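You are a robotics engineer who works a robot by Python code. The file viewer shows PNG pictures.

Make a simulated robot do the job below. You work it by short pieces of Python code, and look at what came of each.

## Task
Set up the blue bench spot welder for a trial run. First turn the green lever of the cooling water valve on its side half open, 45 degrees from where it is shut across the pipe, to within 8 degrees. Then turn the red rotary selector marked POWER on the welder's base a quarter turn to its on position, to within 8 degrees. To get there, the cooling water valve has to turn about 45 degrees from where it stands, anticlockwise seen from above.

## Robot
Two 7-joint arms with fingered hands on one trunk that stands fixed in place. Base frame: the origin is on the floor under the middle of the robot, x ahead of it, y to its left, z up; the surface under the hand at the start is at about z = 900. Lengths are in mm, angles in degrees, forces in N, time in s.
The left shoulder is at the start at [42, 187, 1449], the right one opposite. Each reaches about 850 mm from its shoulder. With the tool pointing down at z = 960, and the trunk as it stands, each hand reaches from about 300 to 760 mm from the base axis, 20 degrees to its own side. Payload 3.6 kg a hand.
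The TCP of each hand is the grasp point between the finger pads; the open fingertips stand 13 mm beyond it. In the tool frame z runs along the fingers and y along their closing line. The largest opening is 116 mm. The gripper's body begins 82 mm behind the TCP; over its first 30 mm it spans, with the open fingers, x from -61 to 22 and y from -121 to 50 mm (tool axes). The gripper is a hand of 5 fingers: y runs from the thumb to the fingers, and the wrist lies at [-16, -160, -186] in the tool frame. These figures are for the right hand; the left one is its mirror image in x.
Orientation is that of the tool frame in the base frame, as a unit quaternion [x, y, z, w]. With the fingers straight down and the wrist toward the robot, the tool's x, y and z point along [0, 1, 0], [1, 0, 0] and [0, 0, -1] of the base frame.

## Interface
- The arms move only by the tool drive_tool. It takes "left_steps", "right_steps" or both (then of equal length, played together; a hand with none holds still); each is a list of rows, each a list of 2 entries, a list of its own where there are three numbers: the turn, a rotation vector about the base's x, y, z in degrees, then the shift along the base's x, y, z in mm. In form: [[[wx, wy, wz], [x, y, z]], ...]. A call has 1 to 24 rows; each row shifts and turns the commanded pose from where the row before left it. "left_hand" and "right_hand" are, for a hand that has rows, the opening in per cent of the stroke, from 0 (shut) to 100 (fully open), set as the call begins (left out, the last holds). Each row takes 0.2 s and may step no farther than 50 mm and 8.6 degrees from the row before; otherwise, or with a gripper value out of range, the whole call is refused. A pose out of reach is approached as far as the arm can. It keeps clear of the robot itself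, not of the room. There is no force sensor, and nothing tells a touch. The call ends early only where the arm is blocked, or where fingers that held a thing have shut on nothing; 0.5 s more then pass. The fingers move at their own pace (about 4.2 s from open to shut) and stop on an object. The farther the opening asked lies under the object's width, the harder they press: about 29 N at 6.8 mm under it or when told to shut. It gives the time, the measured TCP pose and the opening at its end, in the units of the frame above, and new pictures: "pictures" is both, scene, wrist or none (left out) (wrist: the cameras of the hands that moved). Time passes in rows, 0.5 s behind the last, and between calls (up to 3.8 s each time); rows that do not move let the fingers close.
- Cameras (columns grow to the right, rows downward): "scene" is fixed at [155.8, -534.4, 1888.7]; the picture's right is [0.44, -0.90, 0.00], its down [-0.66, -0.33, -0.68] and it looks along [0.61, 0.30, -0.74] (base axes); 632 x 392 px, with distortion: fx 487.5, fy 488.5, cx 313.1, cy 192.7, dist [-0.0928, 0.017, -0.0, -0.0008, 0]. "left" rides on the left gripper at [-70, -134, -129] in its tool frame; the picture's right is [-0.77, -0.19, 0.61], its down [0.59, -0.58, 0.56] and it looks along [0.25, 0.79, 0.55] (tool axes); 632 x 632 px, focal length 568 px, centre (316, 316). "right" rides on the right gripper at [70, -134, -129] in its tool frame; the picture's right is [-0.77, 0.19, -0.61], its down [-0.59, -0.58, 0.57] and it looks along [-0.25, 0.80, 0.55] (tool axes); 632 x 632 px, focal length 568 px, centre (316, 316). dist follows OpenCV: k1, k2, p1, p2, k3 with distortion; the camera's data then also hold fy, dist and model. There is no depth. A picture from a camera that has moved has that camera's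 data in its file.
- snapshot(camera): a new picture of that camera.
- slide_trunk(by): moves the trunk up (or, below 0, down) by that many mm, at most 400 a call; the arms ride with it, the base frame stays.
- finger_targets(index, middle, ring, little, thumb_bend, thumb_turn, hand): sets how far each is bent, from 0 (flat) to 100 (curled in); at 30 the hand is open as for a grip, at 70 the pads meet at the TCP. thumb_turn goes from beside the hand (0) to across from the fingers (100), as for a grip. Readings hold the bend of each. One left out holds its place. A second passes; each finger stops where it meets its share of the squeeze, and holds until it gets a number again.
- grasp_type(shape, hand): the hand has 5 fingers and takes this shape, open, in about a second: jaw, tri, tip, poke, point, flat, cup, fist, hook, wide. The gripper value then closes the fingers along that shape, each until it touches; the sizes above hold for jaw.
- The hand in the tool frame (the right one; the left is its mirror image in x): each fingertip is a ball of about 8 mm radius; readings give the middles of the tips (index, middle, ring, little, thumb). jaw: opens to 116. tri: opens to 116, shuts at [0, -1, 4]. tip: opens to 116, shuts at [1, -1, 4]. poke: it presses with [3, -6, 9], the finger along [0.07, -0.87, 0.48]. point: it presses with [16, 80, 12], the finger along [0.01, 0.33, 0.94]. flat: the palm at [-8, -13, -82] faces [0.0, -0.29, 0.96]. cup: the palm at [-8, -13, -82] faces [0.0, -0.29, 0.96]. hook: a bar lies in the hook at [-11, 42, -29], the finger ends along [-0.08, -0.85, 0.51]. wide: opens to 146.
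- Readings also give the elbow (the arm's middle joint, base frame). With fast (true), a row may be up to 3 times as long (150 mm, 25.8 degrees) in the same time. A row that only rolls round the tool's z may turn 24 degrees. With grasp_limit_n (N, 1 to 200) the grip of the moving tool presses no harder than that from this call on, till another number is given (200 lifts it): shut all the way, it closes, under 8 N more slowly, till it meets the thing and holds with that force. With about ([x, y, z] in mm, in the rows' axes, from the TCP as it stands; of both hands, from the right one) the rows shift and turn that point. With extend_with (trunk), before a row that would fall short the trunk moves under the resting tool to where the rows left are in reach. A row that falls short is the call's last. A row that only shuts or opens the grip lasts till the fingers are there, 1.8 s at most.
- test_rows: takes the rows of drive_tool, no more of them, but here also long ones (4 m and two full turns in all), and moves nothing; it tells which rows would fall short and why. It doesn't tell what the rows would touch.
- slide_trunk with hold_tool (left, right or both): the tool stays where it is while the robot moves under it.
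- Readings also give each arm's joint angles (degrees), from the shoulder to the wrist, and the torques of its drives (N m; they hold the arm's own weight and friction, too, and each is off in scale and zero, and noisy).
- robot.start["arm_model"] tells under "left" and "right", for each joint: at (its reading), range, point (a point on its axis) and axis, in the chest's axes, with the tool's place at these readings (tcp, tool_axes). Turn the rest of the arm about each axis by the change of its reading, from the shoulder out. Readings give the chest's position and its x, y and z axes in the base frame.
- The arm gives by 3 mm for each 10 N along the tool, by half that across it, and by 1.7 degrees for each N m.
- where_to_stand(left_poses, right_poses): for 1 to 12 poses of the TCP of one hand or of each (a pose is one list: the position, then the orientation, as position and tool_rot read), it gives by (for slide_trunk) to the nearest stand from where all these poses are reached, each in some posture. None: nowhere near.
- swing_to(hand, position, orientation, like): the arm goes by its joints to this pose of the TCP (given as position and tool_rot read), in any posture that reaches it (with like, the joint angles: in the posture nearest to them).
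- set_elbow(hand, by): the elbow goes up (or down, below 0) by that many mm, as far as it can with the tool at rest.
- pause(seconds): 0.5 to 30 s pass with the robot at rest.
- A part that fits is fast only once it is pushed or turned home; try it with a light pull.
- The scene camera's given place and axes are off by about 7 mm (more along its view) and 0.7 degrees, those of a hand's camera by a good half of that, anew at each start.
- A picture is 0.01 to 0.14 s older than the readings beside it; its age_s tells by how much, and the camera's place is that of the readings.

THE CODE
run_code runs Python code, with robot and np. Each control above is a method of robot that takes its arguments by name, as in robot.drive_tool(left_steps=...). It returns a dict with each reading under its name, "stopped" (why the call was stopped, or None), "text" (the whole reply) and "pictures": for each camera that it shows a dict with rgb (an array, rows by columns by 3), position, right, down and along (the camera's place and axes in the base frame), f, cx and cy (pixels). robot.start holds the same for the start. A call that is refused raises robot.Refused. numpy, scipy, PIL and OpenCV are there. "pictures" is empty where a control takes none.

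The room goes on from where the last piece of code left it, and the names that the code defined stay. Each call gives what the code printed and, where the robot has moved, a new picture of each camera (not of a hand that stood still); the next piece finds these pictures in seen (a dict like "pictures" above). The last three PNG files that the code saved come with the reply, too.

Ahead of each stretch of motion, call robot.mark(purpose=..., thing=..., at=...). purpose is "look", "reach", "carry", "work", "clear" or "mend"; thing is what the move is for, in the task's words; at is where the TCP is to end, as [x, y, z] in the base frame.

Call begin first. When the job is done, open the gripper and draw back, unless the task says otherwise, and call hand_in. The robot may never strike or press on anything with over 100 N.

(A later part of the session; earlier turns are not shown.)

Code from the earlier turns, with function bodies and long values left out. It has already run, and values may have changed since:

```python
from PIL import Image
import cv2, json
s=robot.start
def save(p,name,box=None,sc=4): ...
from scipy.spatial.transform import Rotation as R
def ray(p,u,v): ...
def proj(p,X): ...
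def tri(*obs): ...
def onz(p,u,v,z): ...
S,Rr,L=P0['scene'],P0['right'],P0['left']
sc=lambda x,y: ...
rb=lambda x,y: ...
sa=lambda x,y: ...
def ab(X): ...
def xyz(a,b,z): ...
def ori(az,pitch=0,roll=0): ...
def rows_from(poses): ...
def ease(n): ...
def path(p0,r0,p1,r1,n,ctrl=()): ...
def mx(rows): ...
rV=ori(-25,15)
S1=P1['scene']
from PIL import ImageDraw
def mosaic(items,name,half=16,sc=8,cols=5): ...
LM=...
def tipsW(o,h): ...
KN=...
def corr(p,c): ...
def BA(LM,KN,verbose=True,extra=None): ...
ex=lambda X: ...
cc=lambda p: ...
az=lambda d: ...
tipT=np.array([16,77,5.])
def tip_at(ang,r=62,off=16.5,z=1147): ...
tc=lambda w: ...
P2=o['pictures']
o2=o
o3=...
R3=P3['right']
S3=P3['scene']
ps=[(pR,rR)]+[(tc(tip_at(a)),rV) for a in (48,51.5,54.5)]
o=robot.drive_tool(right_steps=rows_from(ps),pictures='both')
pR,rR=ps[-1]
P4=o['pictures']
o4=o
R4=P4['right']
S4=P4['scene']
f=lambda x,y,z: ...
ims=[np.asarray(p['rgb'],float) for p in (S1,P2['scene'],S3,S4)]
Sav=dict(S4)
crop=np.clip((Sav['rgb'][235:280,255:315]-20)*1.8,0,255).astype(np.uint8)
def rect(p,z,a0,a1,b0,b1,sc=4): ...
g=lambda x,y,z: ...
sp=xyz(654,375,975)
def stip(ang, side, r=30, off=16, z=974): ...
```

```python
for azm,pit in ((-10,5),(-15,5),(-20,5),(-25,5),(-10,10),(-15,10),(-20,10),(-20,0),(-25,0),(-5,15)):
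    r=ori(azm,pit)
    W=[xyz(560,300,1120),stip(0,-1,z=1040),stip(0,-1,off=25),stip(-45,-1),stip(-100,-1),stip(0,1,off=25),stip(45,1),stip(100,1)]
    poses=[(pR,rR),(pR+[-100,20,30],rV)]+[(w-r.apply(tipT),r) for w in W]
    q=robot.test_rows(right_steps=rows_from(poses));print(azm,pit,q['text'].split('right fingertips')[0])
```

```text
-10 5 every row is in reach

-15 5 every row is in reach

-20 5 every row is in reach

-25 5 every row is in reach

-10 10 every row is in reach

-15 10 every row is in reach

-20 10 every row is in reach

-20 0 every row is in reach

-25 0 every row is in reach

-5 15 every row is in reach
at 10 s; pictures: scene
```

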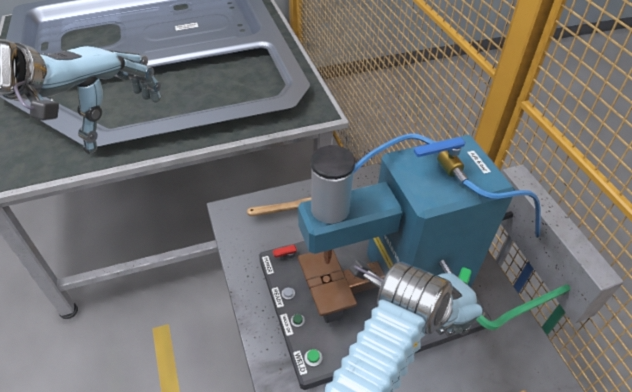

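```python
rS=ori(-20,8)
# coarse sphere model of the pointing hand (tool frame)
H=[(16,77,5,8),(16,70,-17,10),(15,60,-40,11),(13,48,-62,11),(12,35,-85,14),(-10,35,-85,14),(-30,33,-88,14),(-48,26,-92,14),
(-10,15,-35,13),(-28,12,-38,13),(-45,8,-48,13),(-10,-12,-29,13),(-28,-14,-33,13),(-42,-16,-42,13),(18,29,-37,10),(15,0,-32,14),(10,-30,-50,18),
(-18,-10,-110,45),(-18,-60,-125,45),(-16,-110,-150,50),(-16,-160,-186,62),(70,-134,-129,30)]
H=np.array(H,float)
BOX={'body':((828,1010),(167,345),(944,1274)),'arm':((648,828),(211,299),(1165,1246)),'cyl':((665,735),(220,290),(1246,1358)),'electrode':((688,712),(243,267),(1075,1165)),
'copper':((660,740),(178,331),(944,1016)),'base':((588,1020),(85,416),(930,960))}
def clear(poses):
    out={}
    for k,b in BOX.items():
        b=np.array(b);m=1e9
        for p,r in poses:
            W=np.array([ab(w) for w in p+r.apply(H[:,:3])])
            d=np.linalg.norm(np.maximum(0,np.maximum(b[:,0]-W,W-b[:,1])),axis=1)-H[:,3];m=min(m,d.min())
        out[k]=round(float(m))
    return out
ts=lambda w:w-rS.apply(tipT)
hovS=ts(stip(0,-1,off=26,z=1035))
rel=tc(tip_at(44))
ps=[(pR,rR)]+path(rel,rV,hovS,rS,19,ctrl=[tc(xyz(600,100,1185)),ts(xyz(535,160,1100))])
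rows=rows_from(ps);print(len(rows),mx(rows),clear(ps))
for p,r in ps[:7]: print(p+r.apply(tipT))
print(robot.test_rows(right_steps=rows)['text'])
print('cw',clear([(ts(stip(-a,-1)),rS) for a in range(0,101,10)]+[(ts(stip(0,-1,off=26)),rS)]))
print('ccw',clear([(ts(stip(a,1)),rS) for a in range(0,101,10)]))
```

```text
20 (np.float64(0.5993653748660425), np.float64(31.58063866608695)) {'body': 83, 'arm': 26, 'cyl': 79, 'electrode': 57, 'copper': 36, 'base': 67}
[ 648.9 -562.  1147. ]
[ 651.  -550.5 1147. ]
[ 640.3 -536.6 1149.7]
[ 626.1 -517.6 1152.7]
[ 609.6 -494.9 1155.4]
[ 592.3 -469.4 1157. ]
[ 575.6 -442.5 1157. ]
every row is in reach
right fingertips at the last pose, as now bent (base frame): [[686.0, -195.0, 1034.0], [589.0, -187.0, 1107.0], [581.0, -201.0, 1114.0], [577.0, -212.0, 1120.0], [649.0, -179.0, 1082.0]]
cw {'body': 177, 'arm': 52, 'cyl': 127, 'electrode': 57, 'copper': 32, 'base': 6}
ccw {'body': 176, 'arm': 39, 'cyl': 117, 'electrode': 37, 'copper': 12, 'base': 6}
at 10 s; pictures: scene
```

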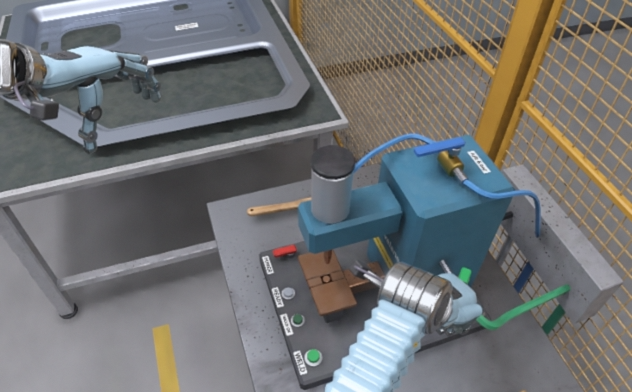

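```python
c1=tc(np.array([618,-515,1158.]))
ps1=path(pR,rR,c1,rV,4,ctrl=[tc(tip_at(30))])
ps2=path(c1,rV,hovS,rS,15,ctrl=[tc(xyz(560,105,1175)),ts(xyz(525,200,1090))])
print(mx(rows_from(ps1)),mx(rows_from(ps2)),clear(ps1+ps2))
assert min(clear(ps1+ps2).values())>30
robot.mark(purpose="clear",thing="green lever of the cooling water valve",at=c1.tolist())
o=robot.drive_tool(right_steps=rows_from(ps1),pictures='both');pR,rR=ps1[-1];P5=o['pictures'];print(o['stopped'],o['right_position'],pR)
assert o['stopped'] is None
robot.mark(purpose="reach",thing="red rotary selector marked POWER",at=hovS.tolist())
o=robot.drive_tool(right_steps=rows_from(ps2),pictures='both');pR,rR=ps2[-1];P6=o['pictures'];o6=o
print(o['text'],pR)
R5=P5['right'];R5['cam']='right';R6=P6['right'];R6['cam']='right';S6=P6['scene'];S6['cam']='scene'
save(R5,'a.png',(180,120,480,420),3)
save(R6,'b.png',(130,220,400,490),4)
save(S6,'c.png',(400,230,530,350),8)
```

```text
(np.float64(0.0), np.float64(20.523493433499013)) (np.float64(0.758884133412787), np.float64(37.704893966028706)) {'body': 81, 'arm': 26, 'cyl': 79, 'electrode': 57, 'copper': 36, 'base': 67}
Traceback (most recent call last):
  File "code16", line 6, in <module>
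    assert min(clear(ps1+ps2).values())>30
           ^^^^^^^^^^^^^^^^^^^^^^^^^^^^^^^
AssertionError
at 10 s; pictures: none, as the robot has not moved
```

```python
rS=ori(-23,7)
hovS=ts(stip(0,-1,off=26,z=1027))
ps2=path(c1,rV,hovS,rS,15,ctrl=[tc(xyz(580,105,1175)),ts(xyz(530,190,1090))])
print(mx(rows_from(ps1)),mx(rows_from(ps2)),clear(ps1+ps2))
assert min(clear(ps1+ps2).values())>28
robot.mark(purpose="clear",thing="green lever of the cooling water valve",at=c1.tolist())
o=robot.drive_tool(right_steps=rows_from(ps1),pictures='both');pR,rR=ps1[-1];P5=o['pictures'];print(o['stopped'],o['right_position'],pR)
assert o['stopped'] is None
robot.mark(purpose="reach",thing="red rotary selector marked POWER",at=hovS.tolist())
o=robot.drive_tool(right_steps=rows_from(ps2),pictures='both');pR,rR=ps2[-1];P6=o['pictures'];o6=o
print(o['text'],pR)
R5=P5['right'];R5['cam']='right';R6=P6['right'];R6['cam']='right';S6=P6['scene'];S6['cam']='scene'
save(R5,'a.png',(250,80,550,380),3)
save(R6,'b.png',(130,220,400,490),4)
save(S6,'c.png',(400,230,530,350),8)
```

```text
(np.float64(0.0), np.float64(20.523493433499013)) (np.float64(0.7275864667347378), np.float64(35.91544249929221)) {'body': 81, 'arm': 34, 'cyl': 89, 'electrode': 62, 'copper': 33, 'base': 59}
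None [544.1, -498.8, 1182.8] [ 545.  -498.6 1182.8]
clock: 15.2
left_position: [534.2, -37.3, 1441.8]
left_tool_rot: [0.707, 0.708, 0.001, 0.0]
left_gripper_width: 116.0
left_shape: jaw
left_bend: [30.0, 30.0, 30.0, 30.0, 30.0, 98.0]
left_fingertips: [[-8.8, 66.2, 4.7], [10.2, 65.6, 5.3], [27.9, 66.2, 1.0], [43.8, 66.4, -19.9], [-0.3, -66.7, 4.2]]
left_joint angles: [91.0, 31.1, -43.8, 100.0, 49.0, -109.1, 69.0]
left_joint torques: [17.32, 4.17, 7.42, -0.75, -1.24, 0.69, 0.18]
left_elbow: [347.1, 229.9, 1488.5]
right_position: [610.0, -181.4, 1042.2]
right_tool_rot: [0.831, 0.552, -0.036, -0.051]
right_gripper_width: 107.8
right_shape: point
right_bend: [23.0, 100.0, 100.0, 100.0, 100.0, 88.0]
right_fingertips: [[15.4, 77.0, 3.6], [-10.8, -27.1, -53.9], [-26.1, -31.0, -59.7], [-38.3, -32.0, -66.6], [18.3, 29.3, -36.9]]
right_joint angles: [42.7, 35.1, -46.0, 84.5, 15.8, -76.7, 70.7]
right_joint torques: [14.66, 5.79, 7.3, 4.5, -1.16, 0.67, 0.16]
right_elbow: [256.1, -322.7, 1257.3]
right joints allow a turn about the tool's z of: [50.0, -40.0]
trunk travel left (down, up): [-622.0, 141.0]
chest position: [1.9, -0.9, 1427.2]
chest axes: [[1.0, 0.0001, -0.0058], [-0.0001, 1.0, 0.0], [0.0058, 0.0, 1.0]] [ 612.  -179.8 1041.3]
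at 15 s; pictures: scene, right, a.png, b.png, c.png
```

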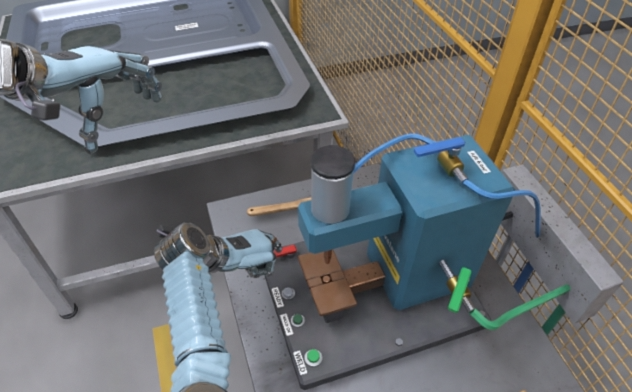

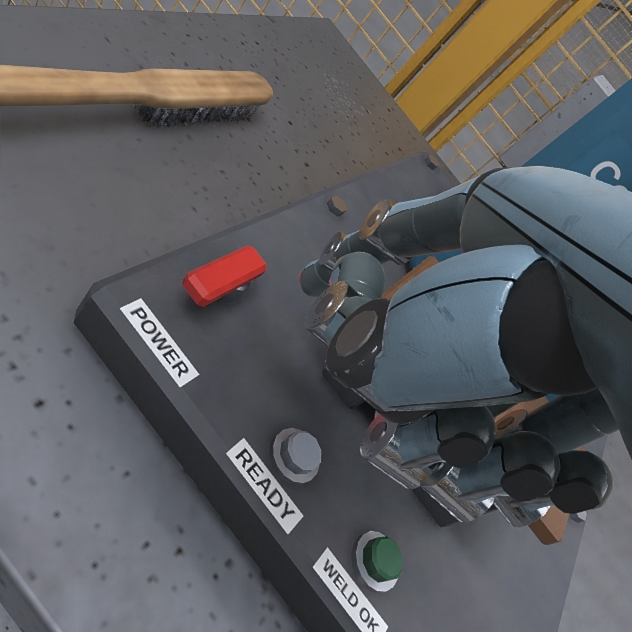

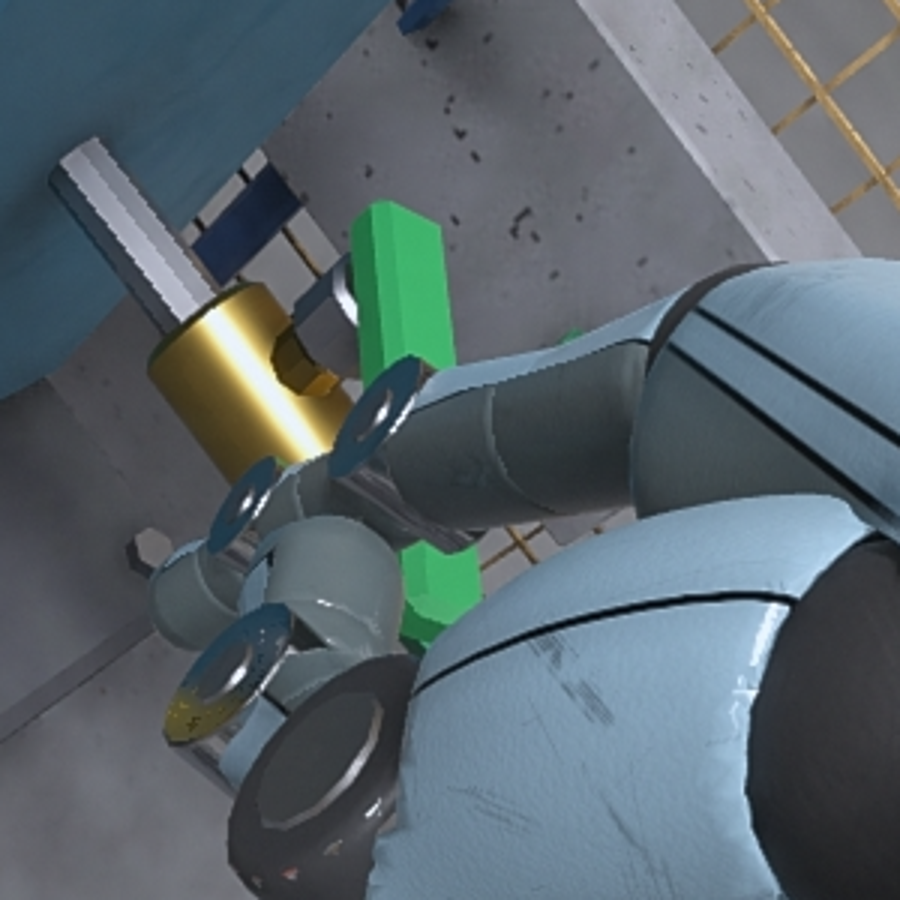

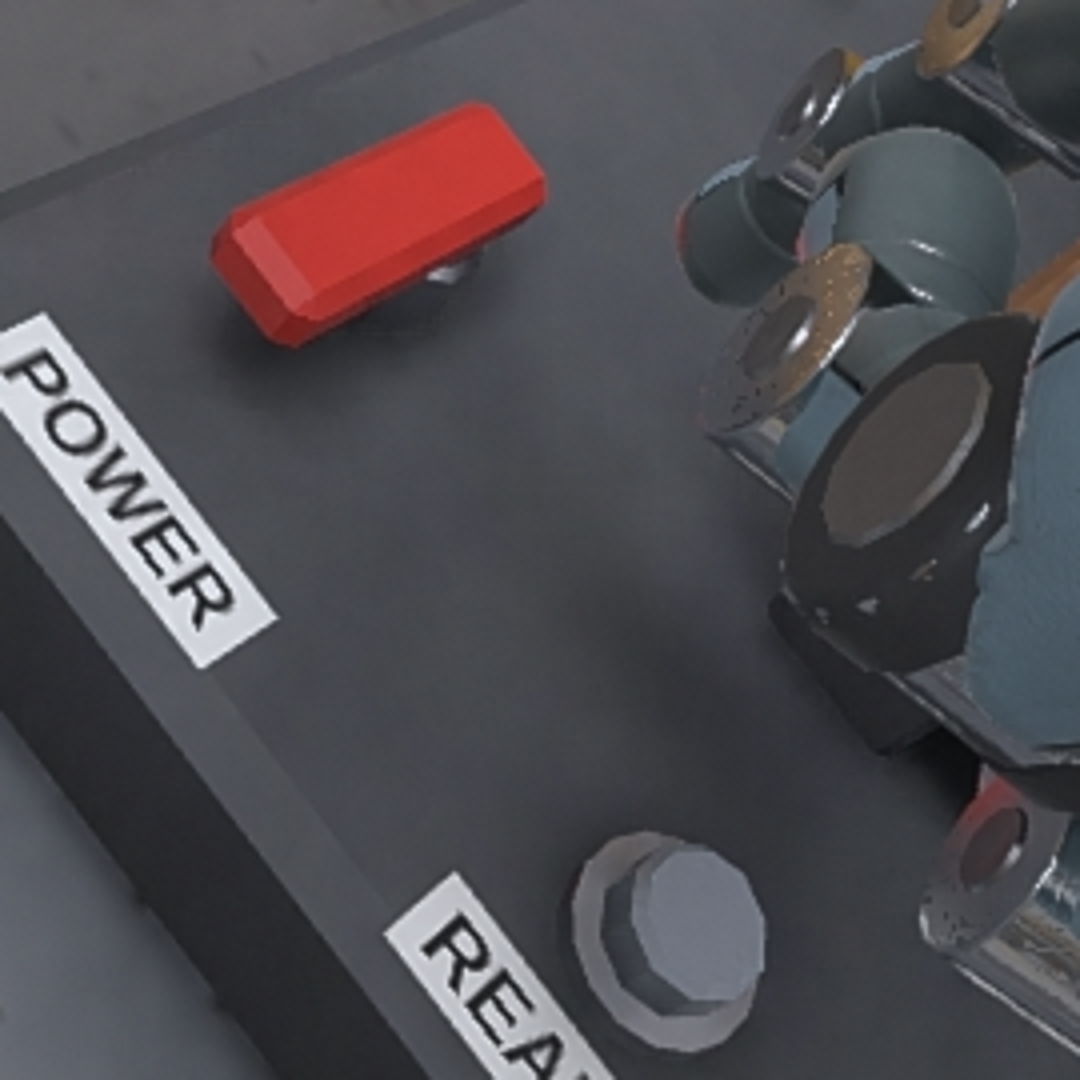

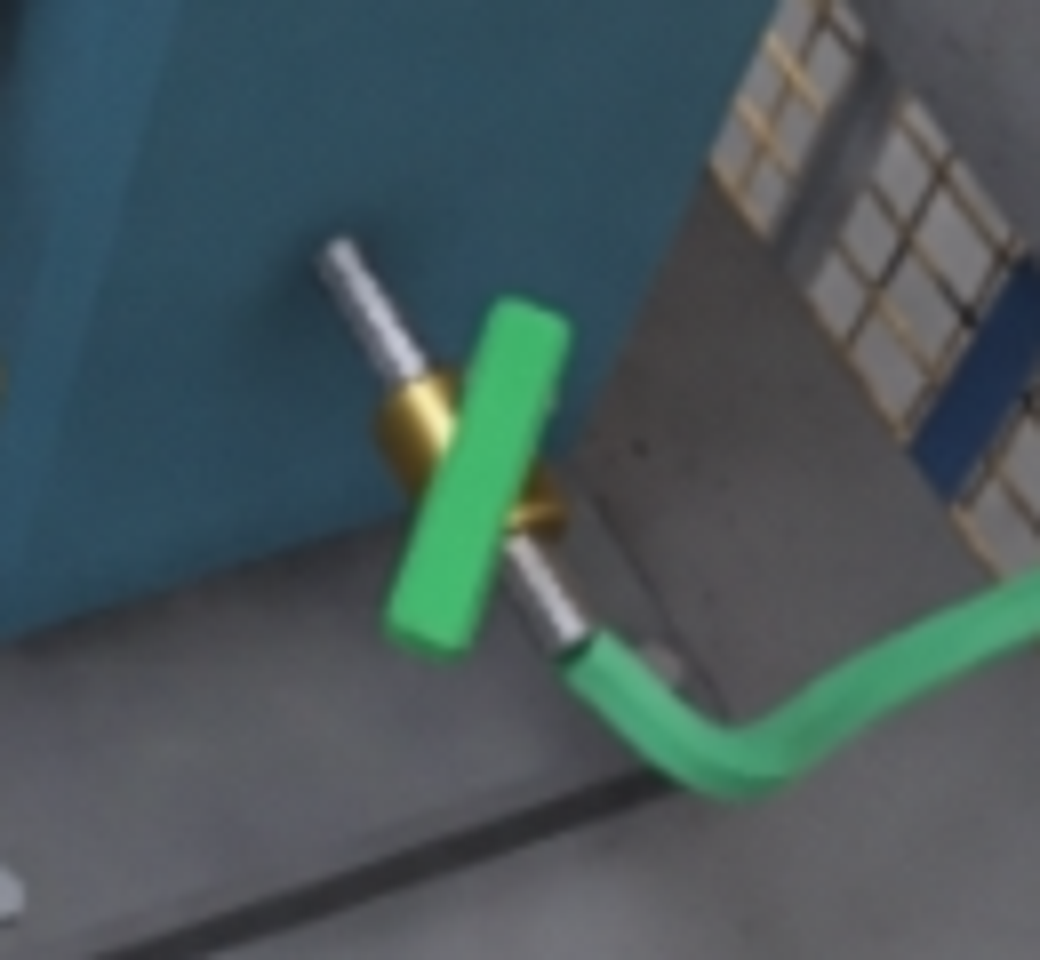

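```python
def mask_axis(p,z,col,box):
    im=np.asarray(p['rgb'],float);r_,g_,b_=im[...,0],im[...,1],im[...,2]
    m=((g_>r_+50)&(g_>b_+40)) if col=='g' else ((r_>g_+70)&(r_>b_+70)&(g_<90))
    mm=np.zeros_like(m);mm[box[1]:box[3],box[0]:box[2]]=m[box[1]:box[3],box[0]:box[2]]
    n,lab,st,_=cv2.connectedComponentsWithStats(mm.astype(np.uint8));i=1+np.argmax(st[1:,4])
    v,u=np.nonzero(lab==i);q=cc(p);W=np.array([onz(q,a+.5,b+.5,z)[:2] for a,b in zip(u,v)])
    c=W.mean(0);d=np.linalg.svd(W-c,full_matrices=False)[2][0];return c,az(d)%180
print('green before',mask_axis(S,1155,'g',(420,265,476,295)),'now',mask_axis(S6,1155,'g',(445,265,473,313)))
s18=lambda x,y:(S4,255+x/18,235+y/18)
s6=lambda x,y:(S4,235+x/6,190+y/6)
r4=lambda x,y:(R6,130+x/4,220+y/4)
NEW={'pw1':[s18(238,365),r4(45,311)],'pw2':[s18(350,683),r4(279,618)],'pw3':[s18(228,718),r4(201,669)],'pw4':[s18(118,393),(R6,120,309.5)],
'rd1':[s6(254,580),r4(456,871)],'rd2':[s6(219,590),r4(384,935)],'rd3':[s6(296,698),(R6,303.5,516)],'rd4':[s6(258,709),(R6,288,534)],
'lamp':[s6(317,613),r4(698,922)],'lamp2':[s6(378,769),(R6,384.5,555.5)],
'seltip':[s18(340,322),r4(275,262)],'seltail':[s18(725,228),r4(516,143)]}
mosaic([(k,*o_) for k,v in NEW.items() for o_ in v],'a.png',cols=6,half=12,sc=9)
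LM.update(NEW)
LM['bolt']+= [(R3,89,411),(R4,75.3,405)] if len(LM['bolt'])==3 else []
LM['boltfar']+= [(R3,281.2,284.8),(R4,272.5,280)] if len(LM['boltfar'])==2 else []
ex2=lambda X:ex(X)+[(X[k][2]-X['pw1'][2])/.4 for k in ('pw2','pw3','pw4','rd1','rd2','rd3','rd4')]+[(X['seltip'][2]-X['seltail'][2])/.7]
C,X=BA(LM,KN,extra=ex2)
zs=X['seltip'][2]
for xy,dz in (((257,217),1),((313,292),1),((490,109),1),((541,177),1),((232,212),-2),((311,320),-2),((548,187),-2),((472,101),-2)):
    print(xy,ab(onz(cc(R6),*r4(*xy)[1:],zs+dz)))
for dz in (-8,-10,-12,-14,-18,-22):print(dz,ab(onz(cc(R6),*r4(297,349)[1:],zs+dz)),ab(onz(cc(R6),*r4(450,283)[1:],zs+dz)))
print(ab(tipsW(o6,'right')[0]))
```

```text
green before (array([ 687.7, -546.1]), np.float64(135.48752192076282)) now (array([ 677.2, -569.7]), np.float64(179.96169098991007))
cost 20.50237340886348 {'scene': [-1.46, -1.52, 0.6, 0.13, 0.39, -0.53], 'right': [-0.92, -1.14, 3.84, 0.04, 0.16, -0.06], 'left': [-1.73, -1.47, -0.65, 0.07, 0.04, 0.17]}
bolt [ 644.3 -501.   948.7] [809.8 101.3 948.7] [0.4, 0.1, 0.3, 0.2, 0.1]
label1 [ 714.8 -457.8 1065.7] [ 829.2  181.7 1065.7] [0.5, 0.1, 0.1]
label2 [ 714.  -457.6 1037.5] [ 828.5  181.3 1037.5] [0.1, 0.1, 0.0]
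levertip [ 658.2 -514.4 1155.2] [ 829.2  101.7 1155.2] [0.4, 0.3, 0.1]
topcorner [ 710.8 -475.  1262. ] [ 838.4  166.7 1262. ] [0.4, 0.1]
topcorner2 [ 710.5 -461.  1262.1] [ 828.4  176.4 1262.1] [0.6, 0.2, 0.2]
topcorner3 [ 716.4 -467.2 1273. ] [ 836.9  176.2 1273. ] [0.3, 0.1]
copper [ 747.1 -422.3  998.7] [826.9 229.7 998.7] [0.0, 0.0]
piperoot [ 757.9 -521.9 1107.3] [ 905.   166.9 1107.3] [0.9, 0.5, 0.3]
armc [ 729.6 -430.3 1234. ] [ 820.2  211.7 1234. ] [0.4, 0.4, 0.2]
boltfar [ 786.6 -641.3  948.7] [1009.7  102.8  948.7] [0.4, 0.2, 0.1, 0.1]
levertail [ 722.2 -578.6 1155.2] [ 919.8  101.6 1155.2] [0.2, 0.1]
pipeend [ 676.9 -604.5 1107.3] [ 906.1   51.2 1107.3] [0.1, 0.0]
cyltop [ 675.7 -314.1 1356.7] [ 699.9  255.7 1356.7] [0.8, 0.3]
tablecorner [802.5  95.3 912.4] [500.1 634.8 912.4] [0.9, 0.4]
brush [813.9 -42.3 946.2] [605.4 545.6 946.2] [1.2, 0.4]
pw1 [ 714.8 -146.   940.8] [608.6 402.2 940.8] [0.4, 0.1]
pw2 [ 679.1 -182.2  940.7] [609.  351.4 940.7] [0.6, 0.1]
pw3 [ 668.9 -172.   940.8] [594.6 351.3 940.8] [0.5, 0.1]
pw4 [ 703.5 -136.1  940.8] [593.7 401.2 940.8] [0.8, 0.1]
rd1 [ 649.4 -209.   940.9] [607.  311.4 940.9] [0.7, 0.1]
rd2 [ 639.  -199.   940.8] [592.6 311.1 940.8] [0.7, 0.1]
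rd3 [ 614.1 -245.   940.7] [607.4 261.  940.7] [0.3, 0.1]
rd4 [ 604.2 -235.1  940.7] [593.4 261.  940.7] [0.3, 0.1]
lamp [ 644.  -238.9  952.4] [624.3 286.4 952.4] [0.6, 0.1]
lamp2 [ 596.3 -288.3  951.3] [625.5 217.8 951.3] [0.3, 0.1]
seltip [ 712.7 -165.5  968.3] [621.  387.  968.3] [0.5, 0.1]
seltail [ 749.2 -201.2  968.2] [672.  387.5 968.2] [0.9, 0.2]
(257, 217) [622.7 393.4 969.3]
(313, 292) [622.6 381.3 969.3]
(490, 109) [671.3 393.8 969.3]
(541, 177) [671.1 381.5 969.3]
(232, 212) [622.5 396.3 966.3]
(311, 320) [622.1 378.9 966.3]
(548, 187) [674.4 380.4 966.3]
(472, 101) [672.7 397.  966.3]
-8 [622.5 377.8 960.3] [652.3 376.  960.3]
-10 [624.3 378.3 958.3] [654.3 376.5 958.3]
-12 [626.  378.7 956.3] [656.4 376.9 956.3]
-14 [627.8 379.2 954.3] [658.4 377.3 954.3]
-18 [631.3 380.1 950.3] [662.4 378.2 950.3]
-22 [634.8 381.  946.3] [666.5 379.1 946.3]
[ 624.1  346.  1029. ]
at 15 s; pictures: a.png
```

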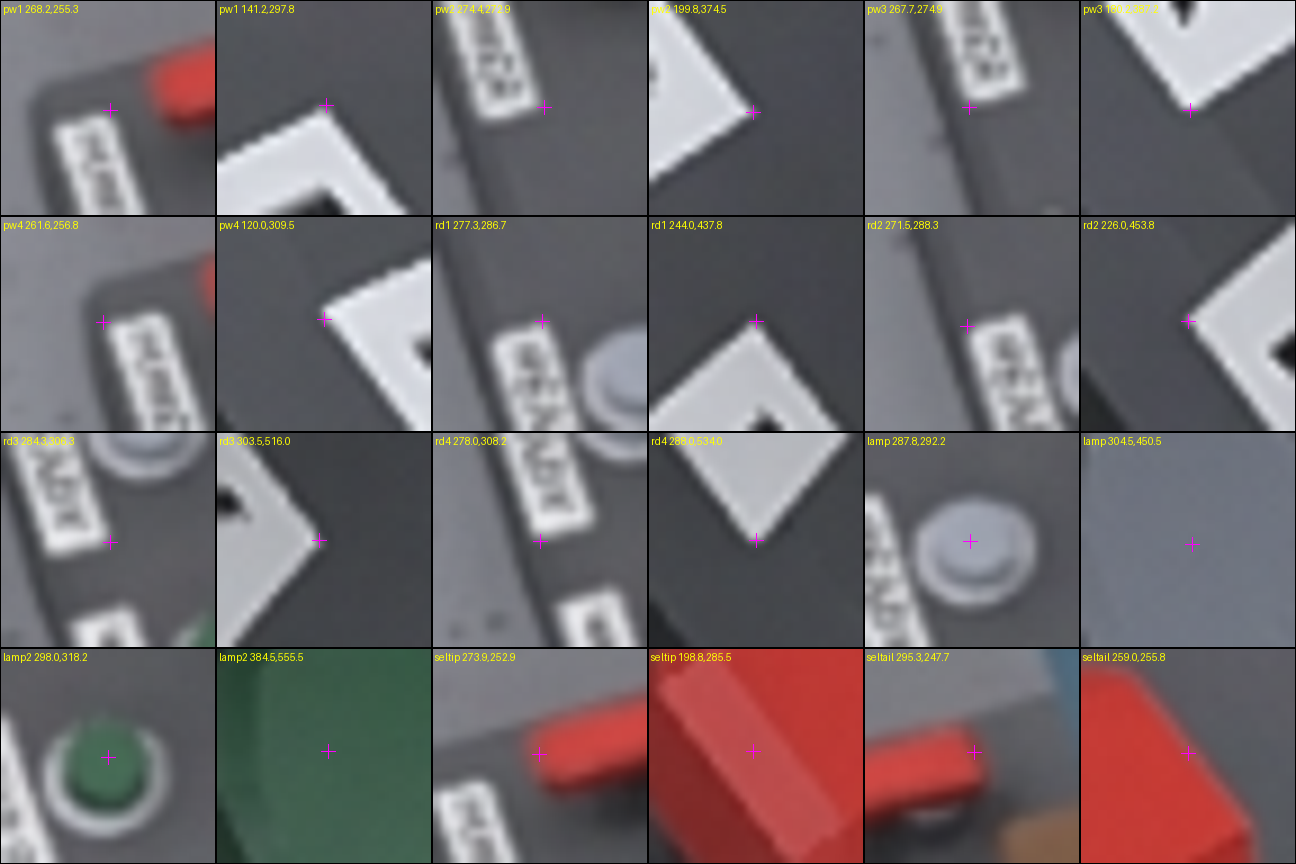

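```python
sp=xyz(662,387.5,961)
def stip(ang,side,r=31,off=16,z=961):
    th=np.radians(135.4+ang);u=np.array([np.cos(th),np.sin(th),0]);n=np.array([np.sin(th),-np.cos(th),0])*side
    q=sp+r*u+off*n;q[2]=z;return q
g1=ts(stip(0,1,off=25))
ps=path(pR,rR,g1,rS,7,ctrl=[ts(stip(0,1,off=15,z=1027)),ts(stip(0,1,off=28,z=1010))])
for p,r in ps: print(ab(p+r.apply(tipT)))
arc=[(ts(stip(a,1,off=8)),rS) for a in range(0,96,10)]
print(clear(ps+arc))
t=robot.test_rows(right_steps=rows_from(ps+arc))['text'];print(t)
assert 'every row' in t
robot.mark(purpose="reach",thing="red rotary selector marked POWER",at=g1.tolist())
o=robot.drive_tool(right_steps=rows_from(ps),pictures='both');pR,rR=ps[-1];P7=o['pictures'];o7=o
def rep(o):
    print(o['stopped'],'tcp err',np.array(o['right_position'])-pR,'rot err',(R.from_quat(o['right_tool_rot'])*rR.inv()).as_rotvec(degrees=True),'tip',ab(tipsW(o,'right')[0]),'cmd',ab(pR+rR.apply(tipT)),o['right_bend'],o['right_joint torques'],o['right_joint angles'],o['chest position'])
rep(o)
R7=P7['right'];R7['cam']='right'
save(R7,'b.png',(200,150,470,420),4)
```

```text
[ 624.2  348.8 1027. ]
[ 625.8  361.7 1026.6]
[ 627.8  379.4 1024.1]
[ 629.5  395.5 1017.6]
[ 630.4  406.4 1005.8]
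[630.7 411.5 989.8]
[630.8 412.7 972.9]
[630.8 412.3 961. ]
{'body': 166, 'arm': 33, 'cyl': 89, 'electrode': 36, 'copper': 15, 'base': -7}
every row is in reach
right fingertips at the last pose, as now bent (base frame): [[714.0, -212.0, 961.0], [615.0, -198.0, 1032.0], [606.0, -211.0, 1038.0], [601.0, -222.0, 1044.0], [676.0, -193.0, 1008.0]]
None tcp err [-0.7 -2.2 -3.4] rot err [-0.1  0.1  0.1] tip [632.1 409.9 958.8] cmd [630.8 412.3 961. ] [23.0, 100.0, 100.0, 100.0, 100.0, 88.0] [16.26, 4.31, 4.85, 4.36, -1.08, 0.46, 0.14] [49.5, 20.1, -50.2, 52.8, 12.0, -60.0, 71.4] [2.4, 0.8, 1429.1]
at 17 s; pictures: scene, right, b.png
```

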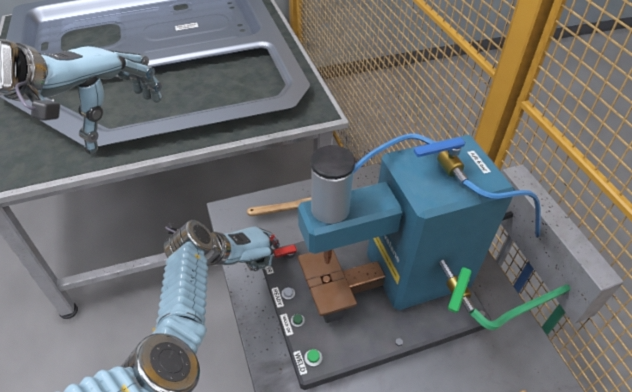

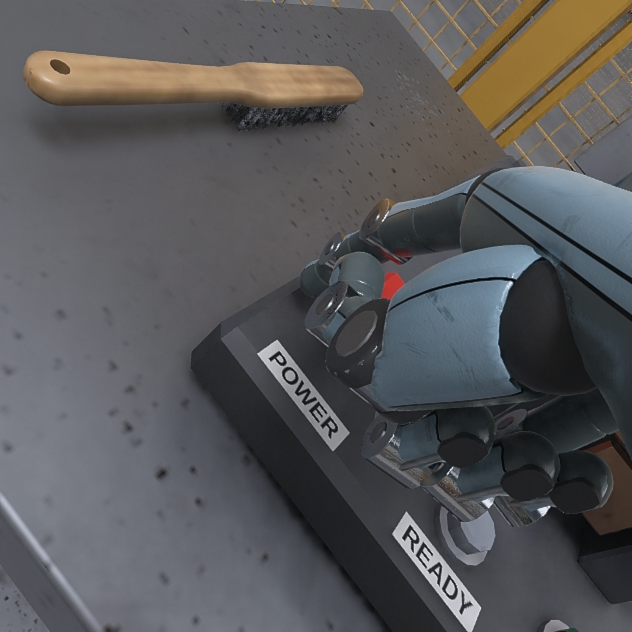

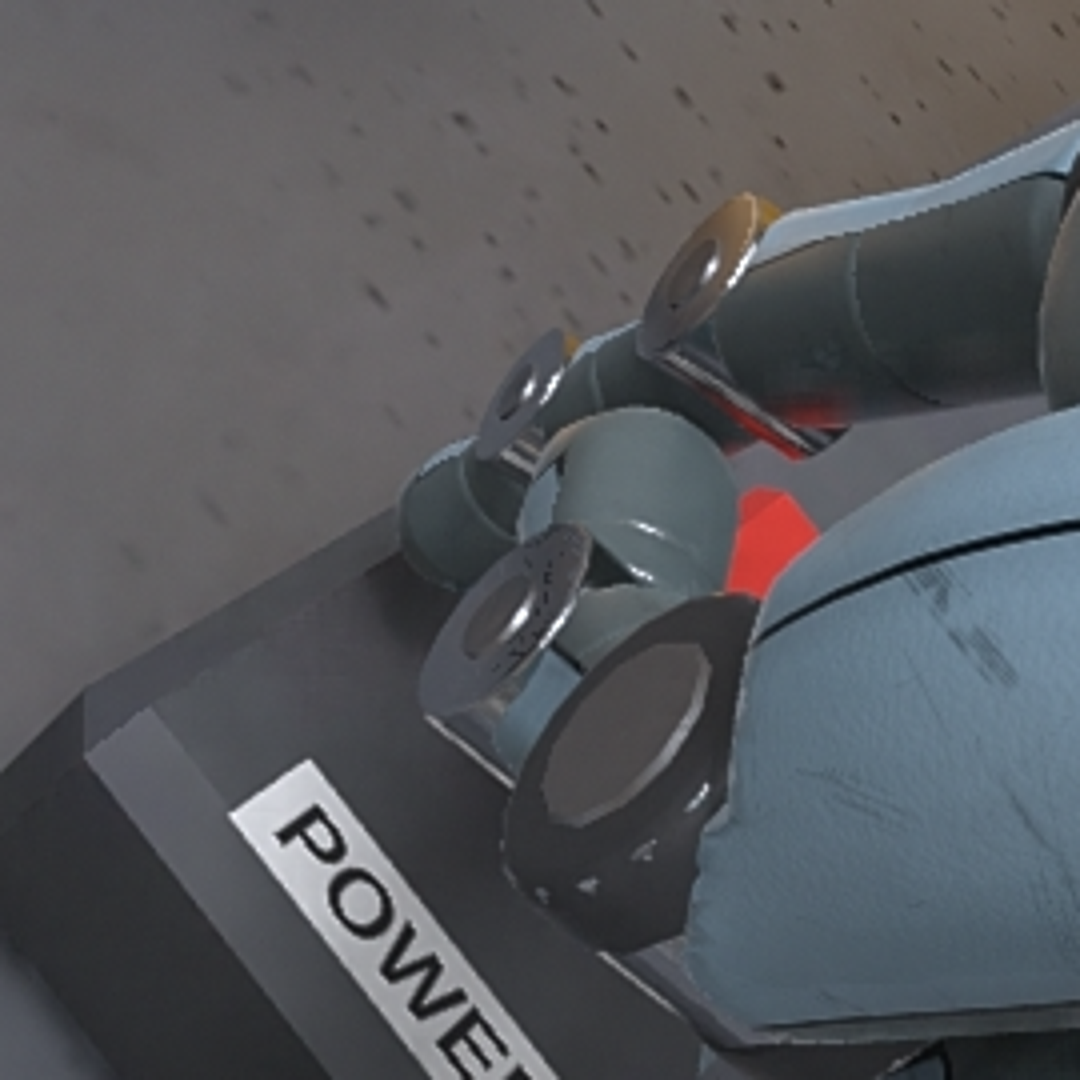

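```python
q=robot.snapshot(camera='right');print({k:v for k,v in q.items() if k.startswith('right_p') or k.startswith('right_t')},q['pictures']['right']['position'],R7['position'])
R7b=q['pictures']['right'];R7b['cam']='right'
pR=np.array(q.get('right_position',np.array(o7['right_position'])+R7b['position']-R7['position']))
print('start',ab(pR+rR.apply(tipT)))
ps=[(pR,rR)]+[(ts(stip(a,1,off=f_)),rS) for a,f_ in ((0,19),(0,15),(2,13),(5,11.5))]
robot.mark(purpose="work",thing="red rotary selector marked POWER",at=ts(stip(90,1,off=11)).tolist())
o=robot.drive_tool(right_steps=rows_from(ps),pictures='both');pR,rR=ps[-1];P8=o['pictures'];o8=o
rep(o)
R8=P8['right'];R8['cam']='right';S8=P8['scene'];S8['cam']='scene'
save(R8,'b.png',(280,200,450,370),6)
save(S8,'a.png',(255,235,315,280),14)
save(P7['scene'],'c.png',(255,235,315,280),14)
```

```text
{} [ 579.3  -32.5 1116.6] [ 579.3  -32.5 1116.6]
start [631.8 410.2 957.6]
None tcp err [0.2 3.7 2.4] rot err [0.  0.  0.5] tip [629.3 401.4 963.4] cmd [630.1 396.  961. ] [22.0, 100.0, 100.0, 100.0, 100.0, 88.0] [14.91, 5.93, 5.3, 3.64, -0.93, -0.09, 0.04] [47.1, 23.3, -49.8, 60.3, 11.8, -63.2, 71.8] [2.7, 1.2, 1429.1]
at 18 s; pictures: scene, right, b.png, a.png, c.png
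```

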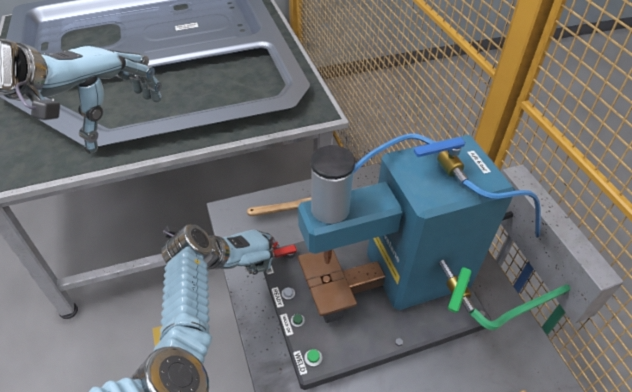

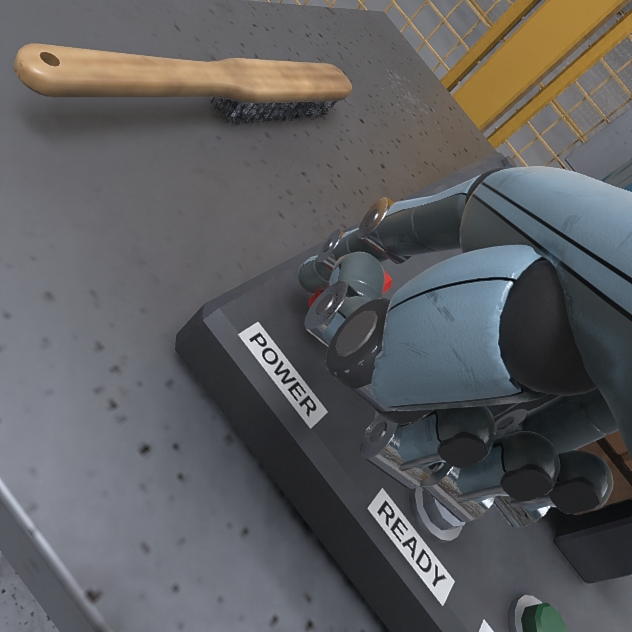

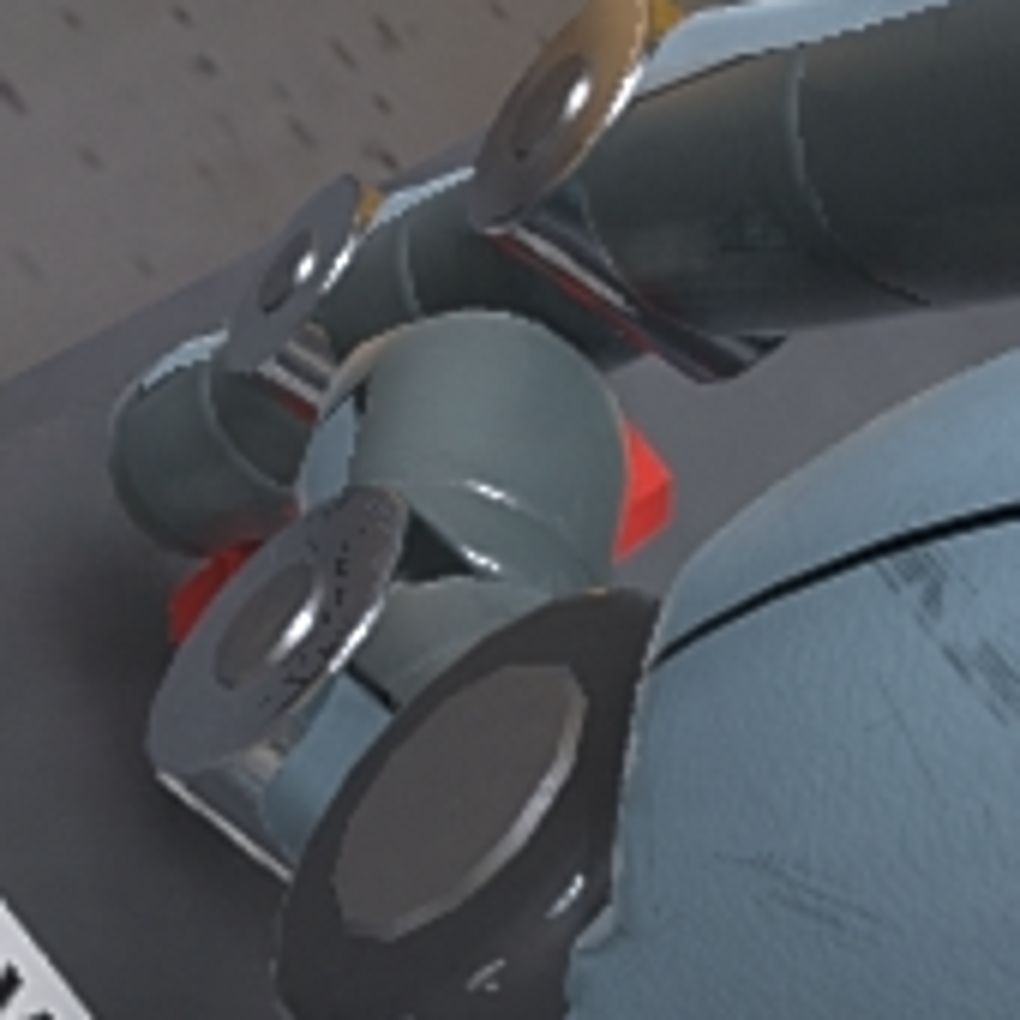

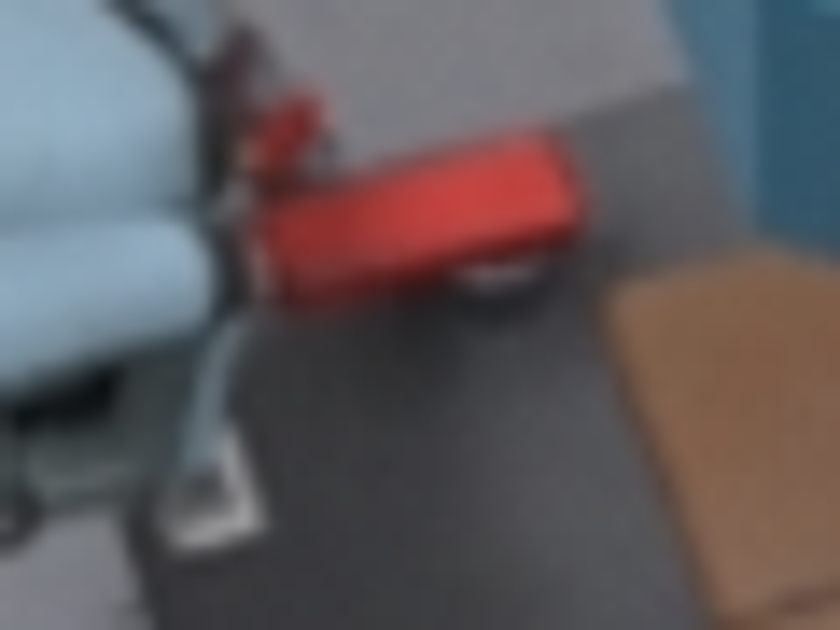

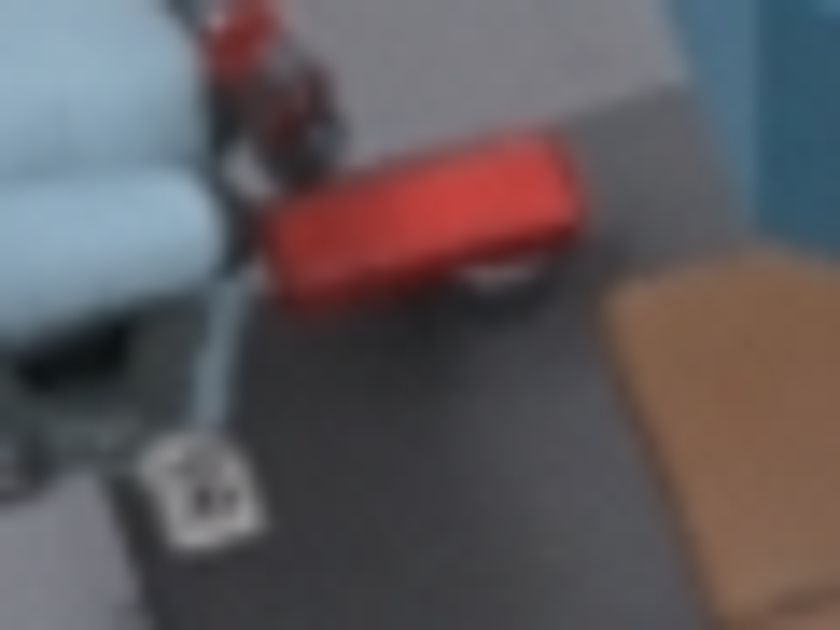

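```python
AM=s['arm_model']['right']
def fk(o):
    q=np.array(o['right_joint angles'])-AM['at'];Pn=np.array(AM['point'],float);Ax=np.array(AM['axis'],float);t=np.array(AM['tcp'],float)
    for i in range(7):
        r=R.from_rotvec(Ax[i]*np.radians(q[i]))
        if i<6: Pn[i+1:]=Pn[i]+r.apply(Pn[i+1:]-Pn[i]);Ax[i+1:]=r.apply(Ax[i+1:])
        t=Pn[i]+r.apply(t-Pn[i])
    M=np.array(o['chest axes']);c=np.array(o['chest position'])
    return c+Pn@M,Ax@M,c+t@M
def force(o,oref):
    Pn,Ax,t=fk(o);tip=tipsW(o,'right')[0]
    J=np.cross(Ax,(tip-Pn)/1000)
    d=np.array(o['right_joint torques'])-oref['right_joint torques']
    w=1/np.array([.7,.7,.4,.4,.15,.15,.1])
    return np.linalg.lstsq(J*w[:,None],d*w,rcond=None)[0]
print(fk(o8)[2],o8['right_position'])
print('valve',force(o3,o2),force(o4,o2),'selector',force(o8,o7),ab(force(o8,o7)))
```

```text
[ 649.4 -146.2  978.8] [649.7, -146.9, 977.7]
valve [-3.6 -5.  -0. ] [-1.3 -6.3 -0.9] selector [-1.3 -1.4 -0.4] [ 0.1 -1.9 -0.4]
at 18 s; pictures: none, as the robot has not moved
```

```python
ps=[(pR,rR)]+[(ts(stip(a,1,r=30,off=f_,z=960)),rS) for a,f_ in ((7,10),(9,9),(12,8))]
o=robot.drive_tool(right_steps=rows_from(ps),pictures='both');pR,rR=ps[-1];P9=o['pictures'];o9=o
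rep(o);print('F',ab(force(o9,o7)))
R9=P9['right'];R9['cam']='right';S9=P9['scene'];S9['cam']='scene'
save(R9,'b.png',(280,200,450,370),6)
save(S9,'a.png',(255,235,315,280),14)
```

```text
None tcp err [0.9 5.  3.5] rot err [ 0.1 -0.2  0.8] tip [628.2 394.2 964. ] cmd [631.  388.9 960. ] [23.0, 100.0, 100.0, 100.0, 100.0, 88.0] [13.15, 6.88, 4.87, 2.78, -0.97, -0.7, 0.13] [46.2, 24.3, -49.7, 62.2, 11.6, -63.2, 71.7] [2.1, 0.8, 1428.3]
F [ 0.6 -3.7 -1.2]
at 20 s; pictures: scene, right, b.png, a.png
```

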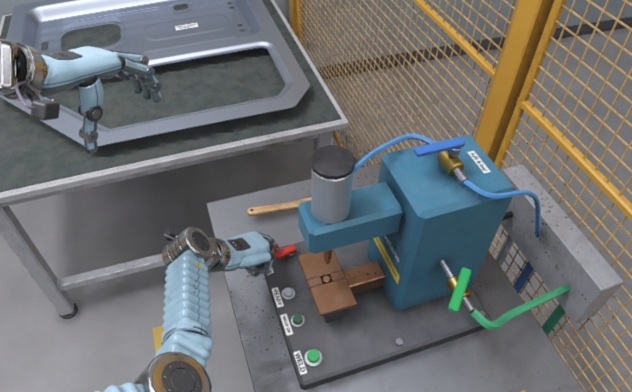

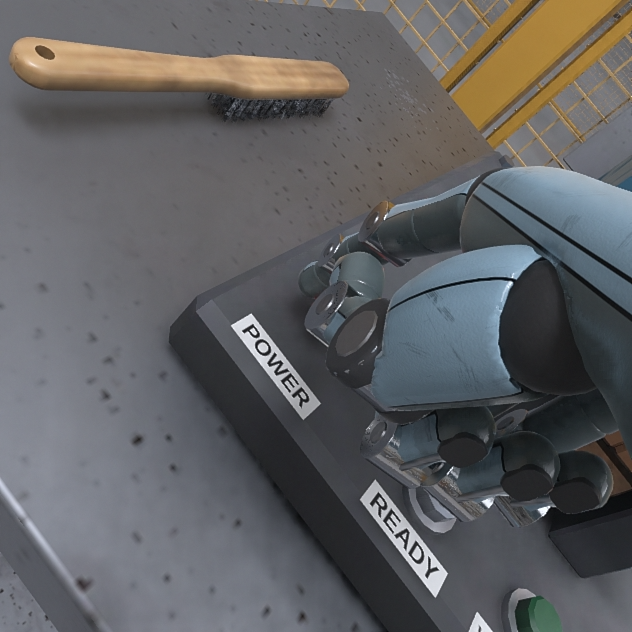

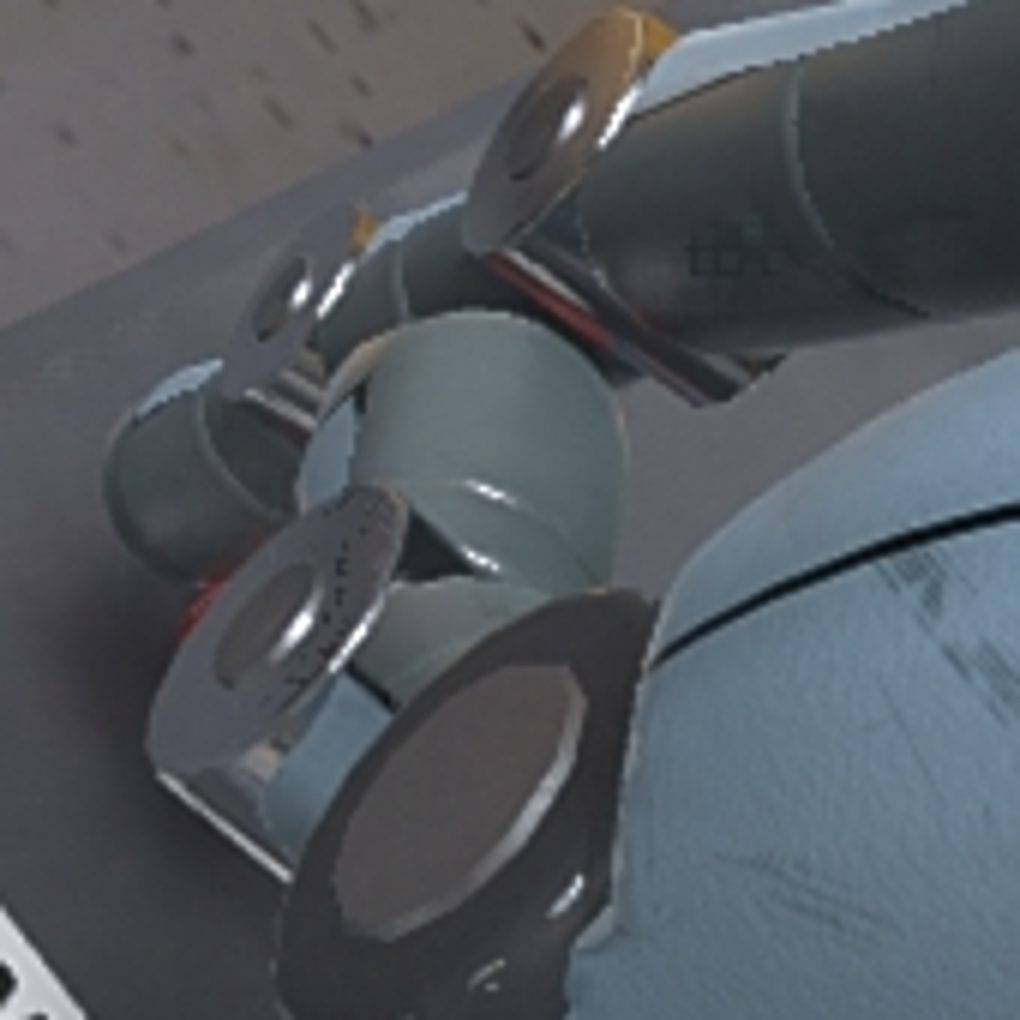

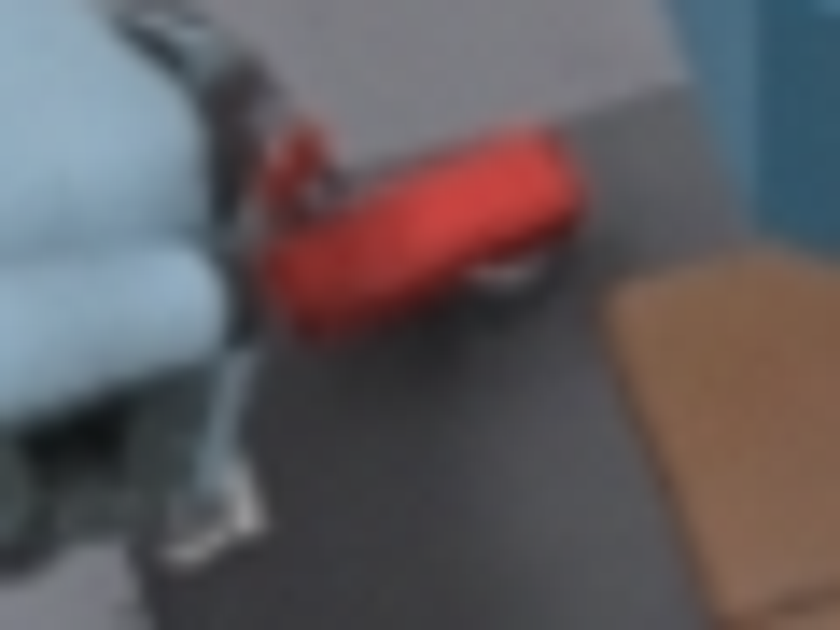

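```python
pR=pR+np.array([0.7,2.2,3.4])
ps=[(pR,rR)]+[(ts(stip(a,1,r=30,off=10,z=z)),rS) for a,z in ((17,962.5),(24,962),(32,961.5),(40,961),(48,961),(56,961),(64,961),(72,961),(79,961),(85,961),(88,961))]
robot.mark(purpose="work",thing="red rotary selector marked POWER",at=ps[-1][0].tolist())
o=robot.drive_tool(right_steps=rows_from(ps),pictures='both');pR,rR=ps[-1];P10=o['pictures'];o10=o
rep(o);print('F',ab(force(o10,o7)))
R10=P10['right'];R10['cam']='right';S10=P10['scene'];S10['cam']='scene'
save(R10,'b.png',(240,190,410,360),6)
save(S10,'a.png',(255,235,325,330),11)
```

```text
None tcp err [-2.9  4.4 -0.1] rot err [0.2 0.1 1.1] tip [642.6 357.8 959.6] cmd [651.2 357.8 961. ] [25.0, 100.0, 100.0, 100.0, 100.0, 88.0] [15.52, 11.07, 7.38, 1.66, -2.69, -0.17, 0.35] [42.9, 29.3, -48.3, 66.5, 13.2, -61.8, 69.7] [0.6, 1.2, 1429.1]
F [ 9.2 -0.4 -0.8]
at 22 s; pictures: scene, right, b.png, a.png
```

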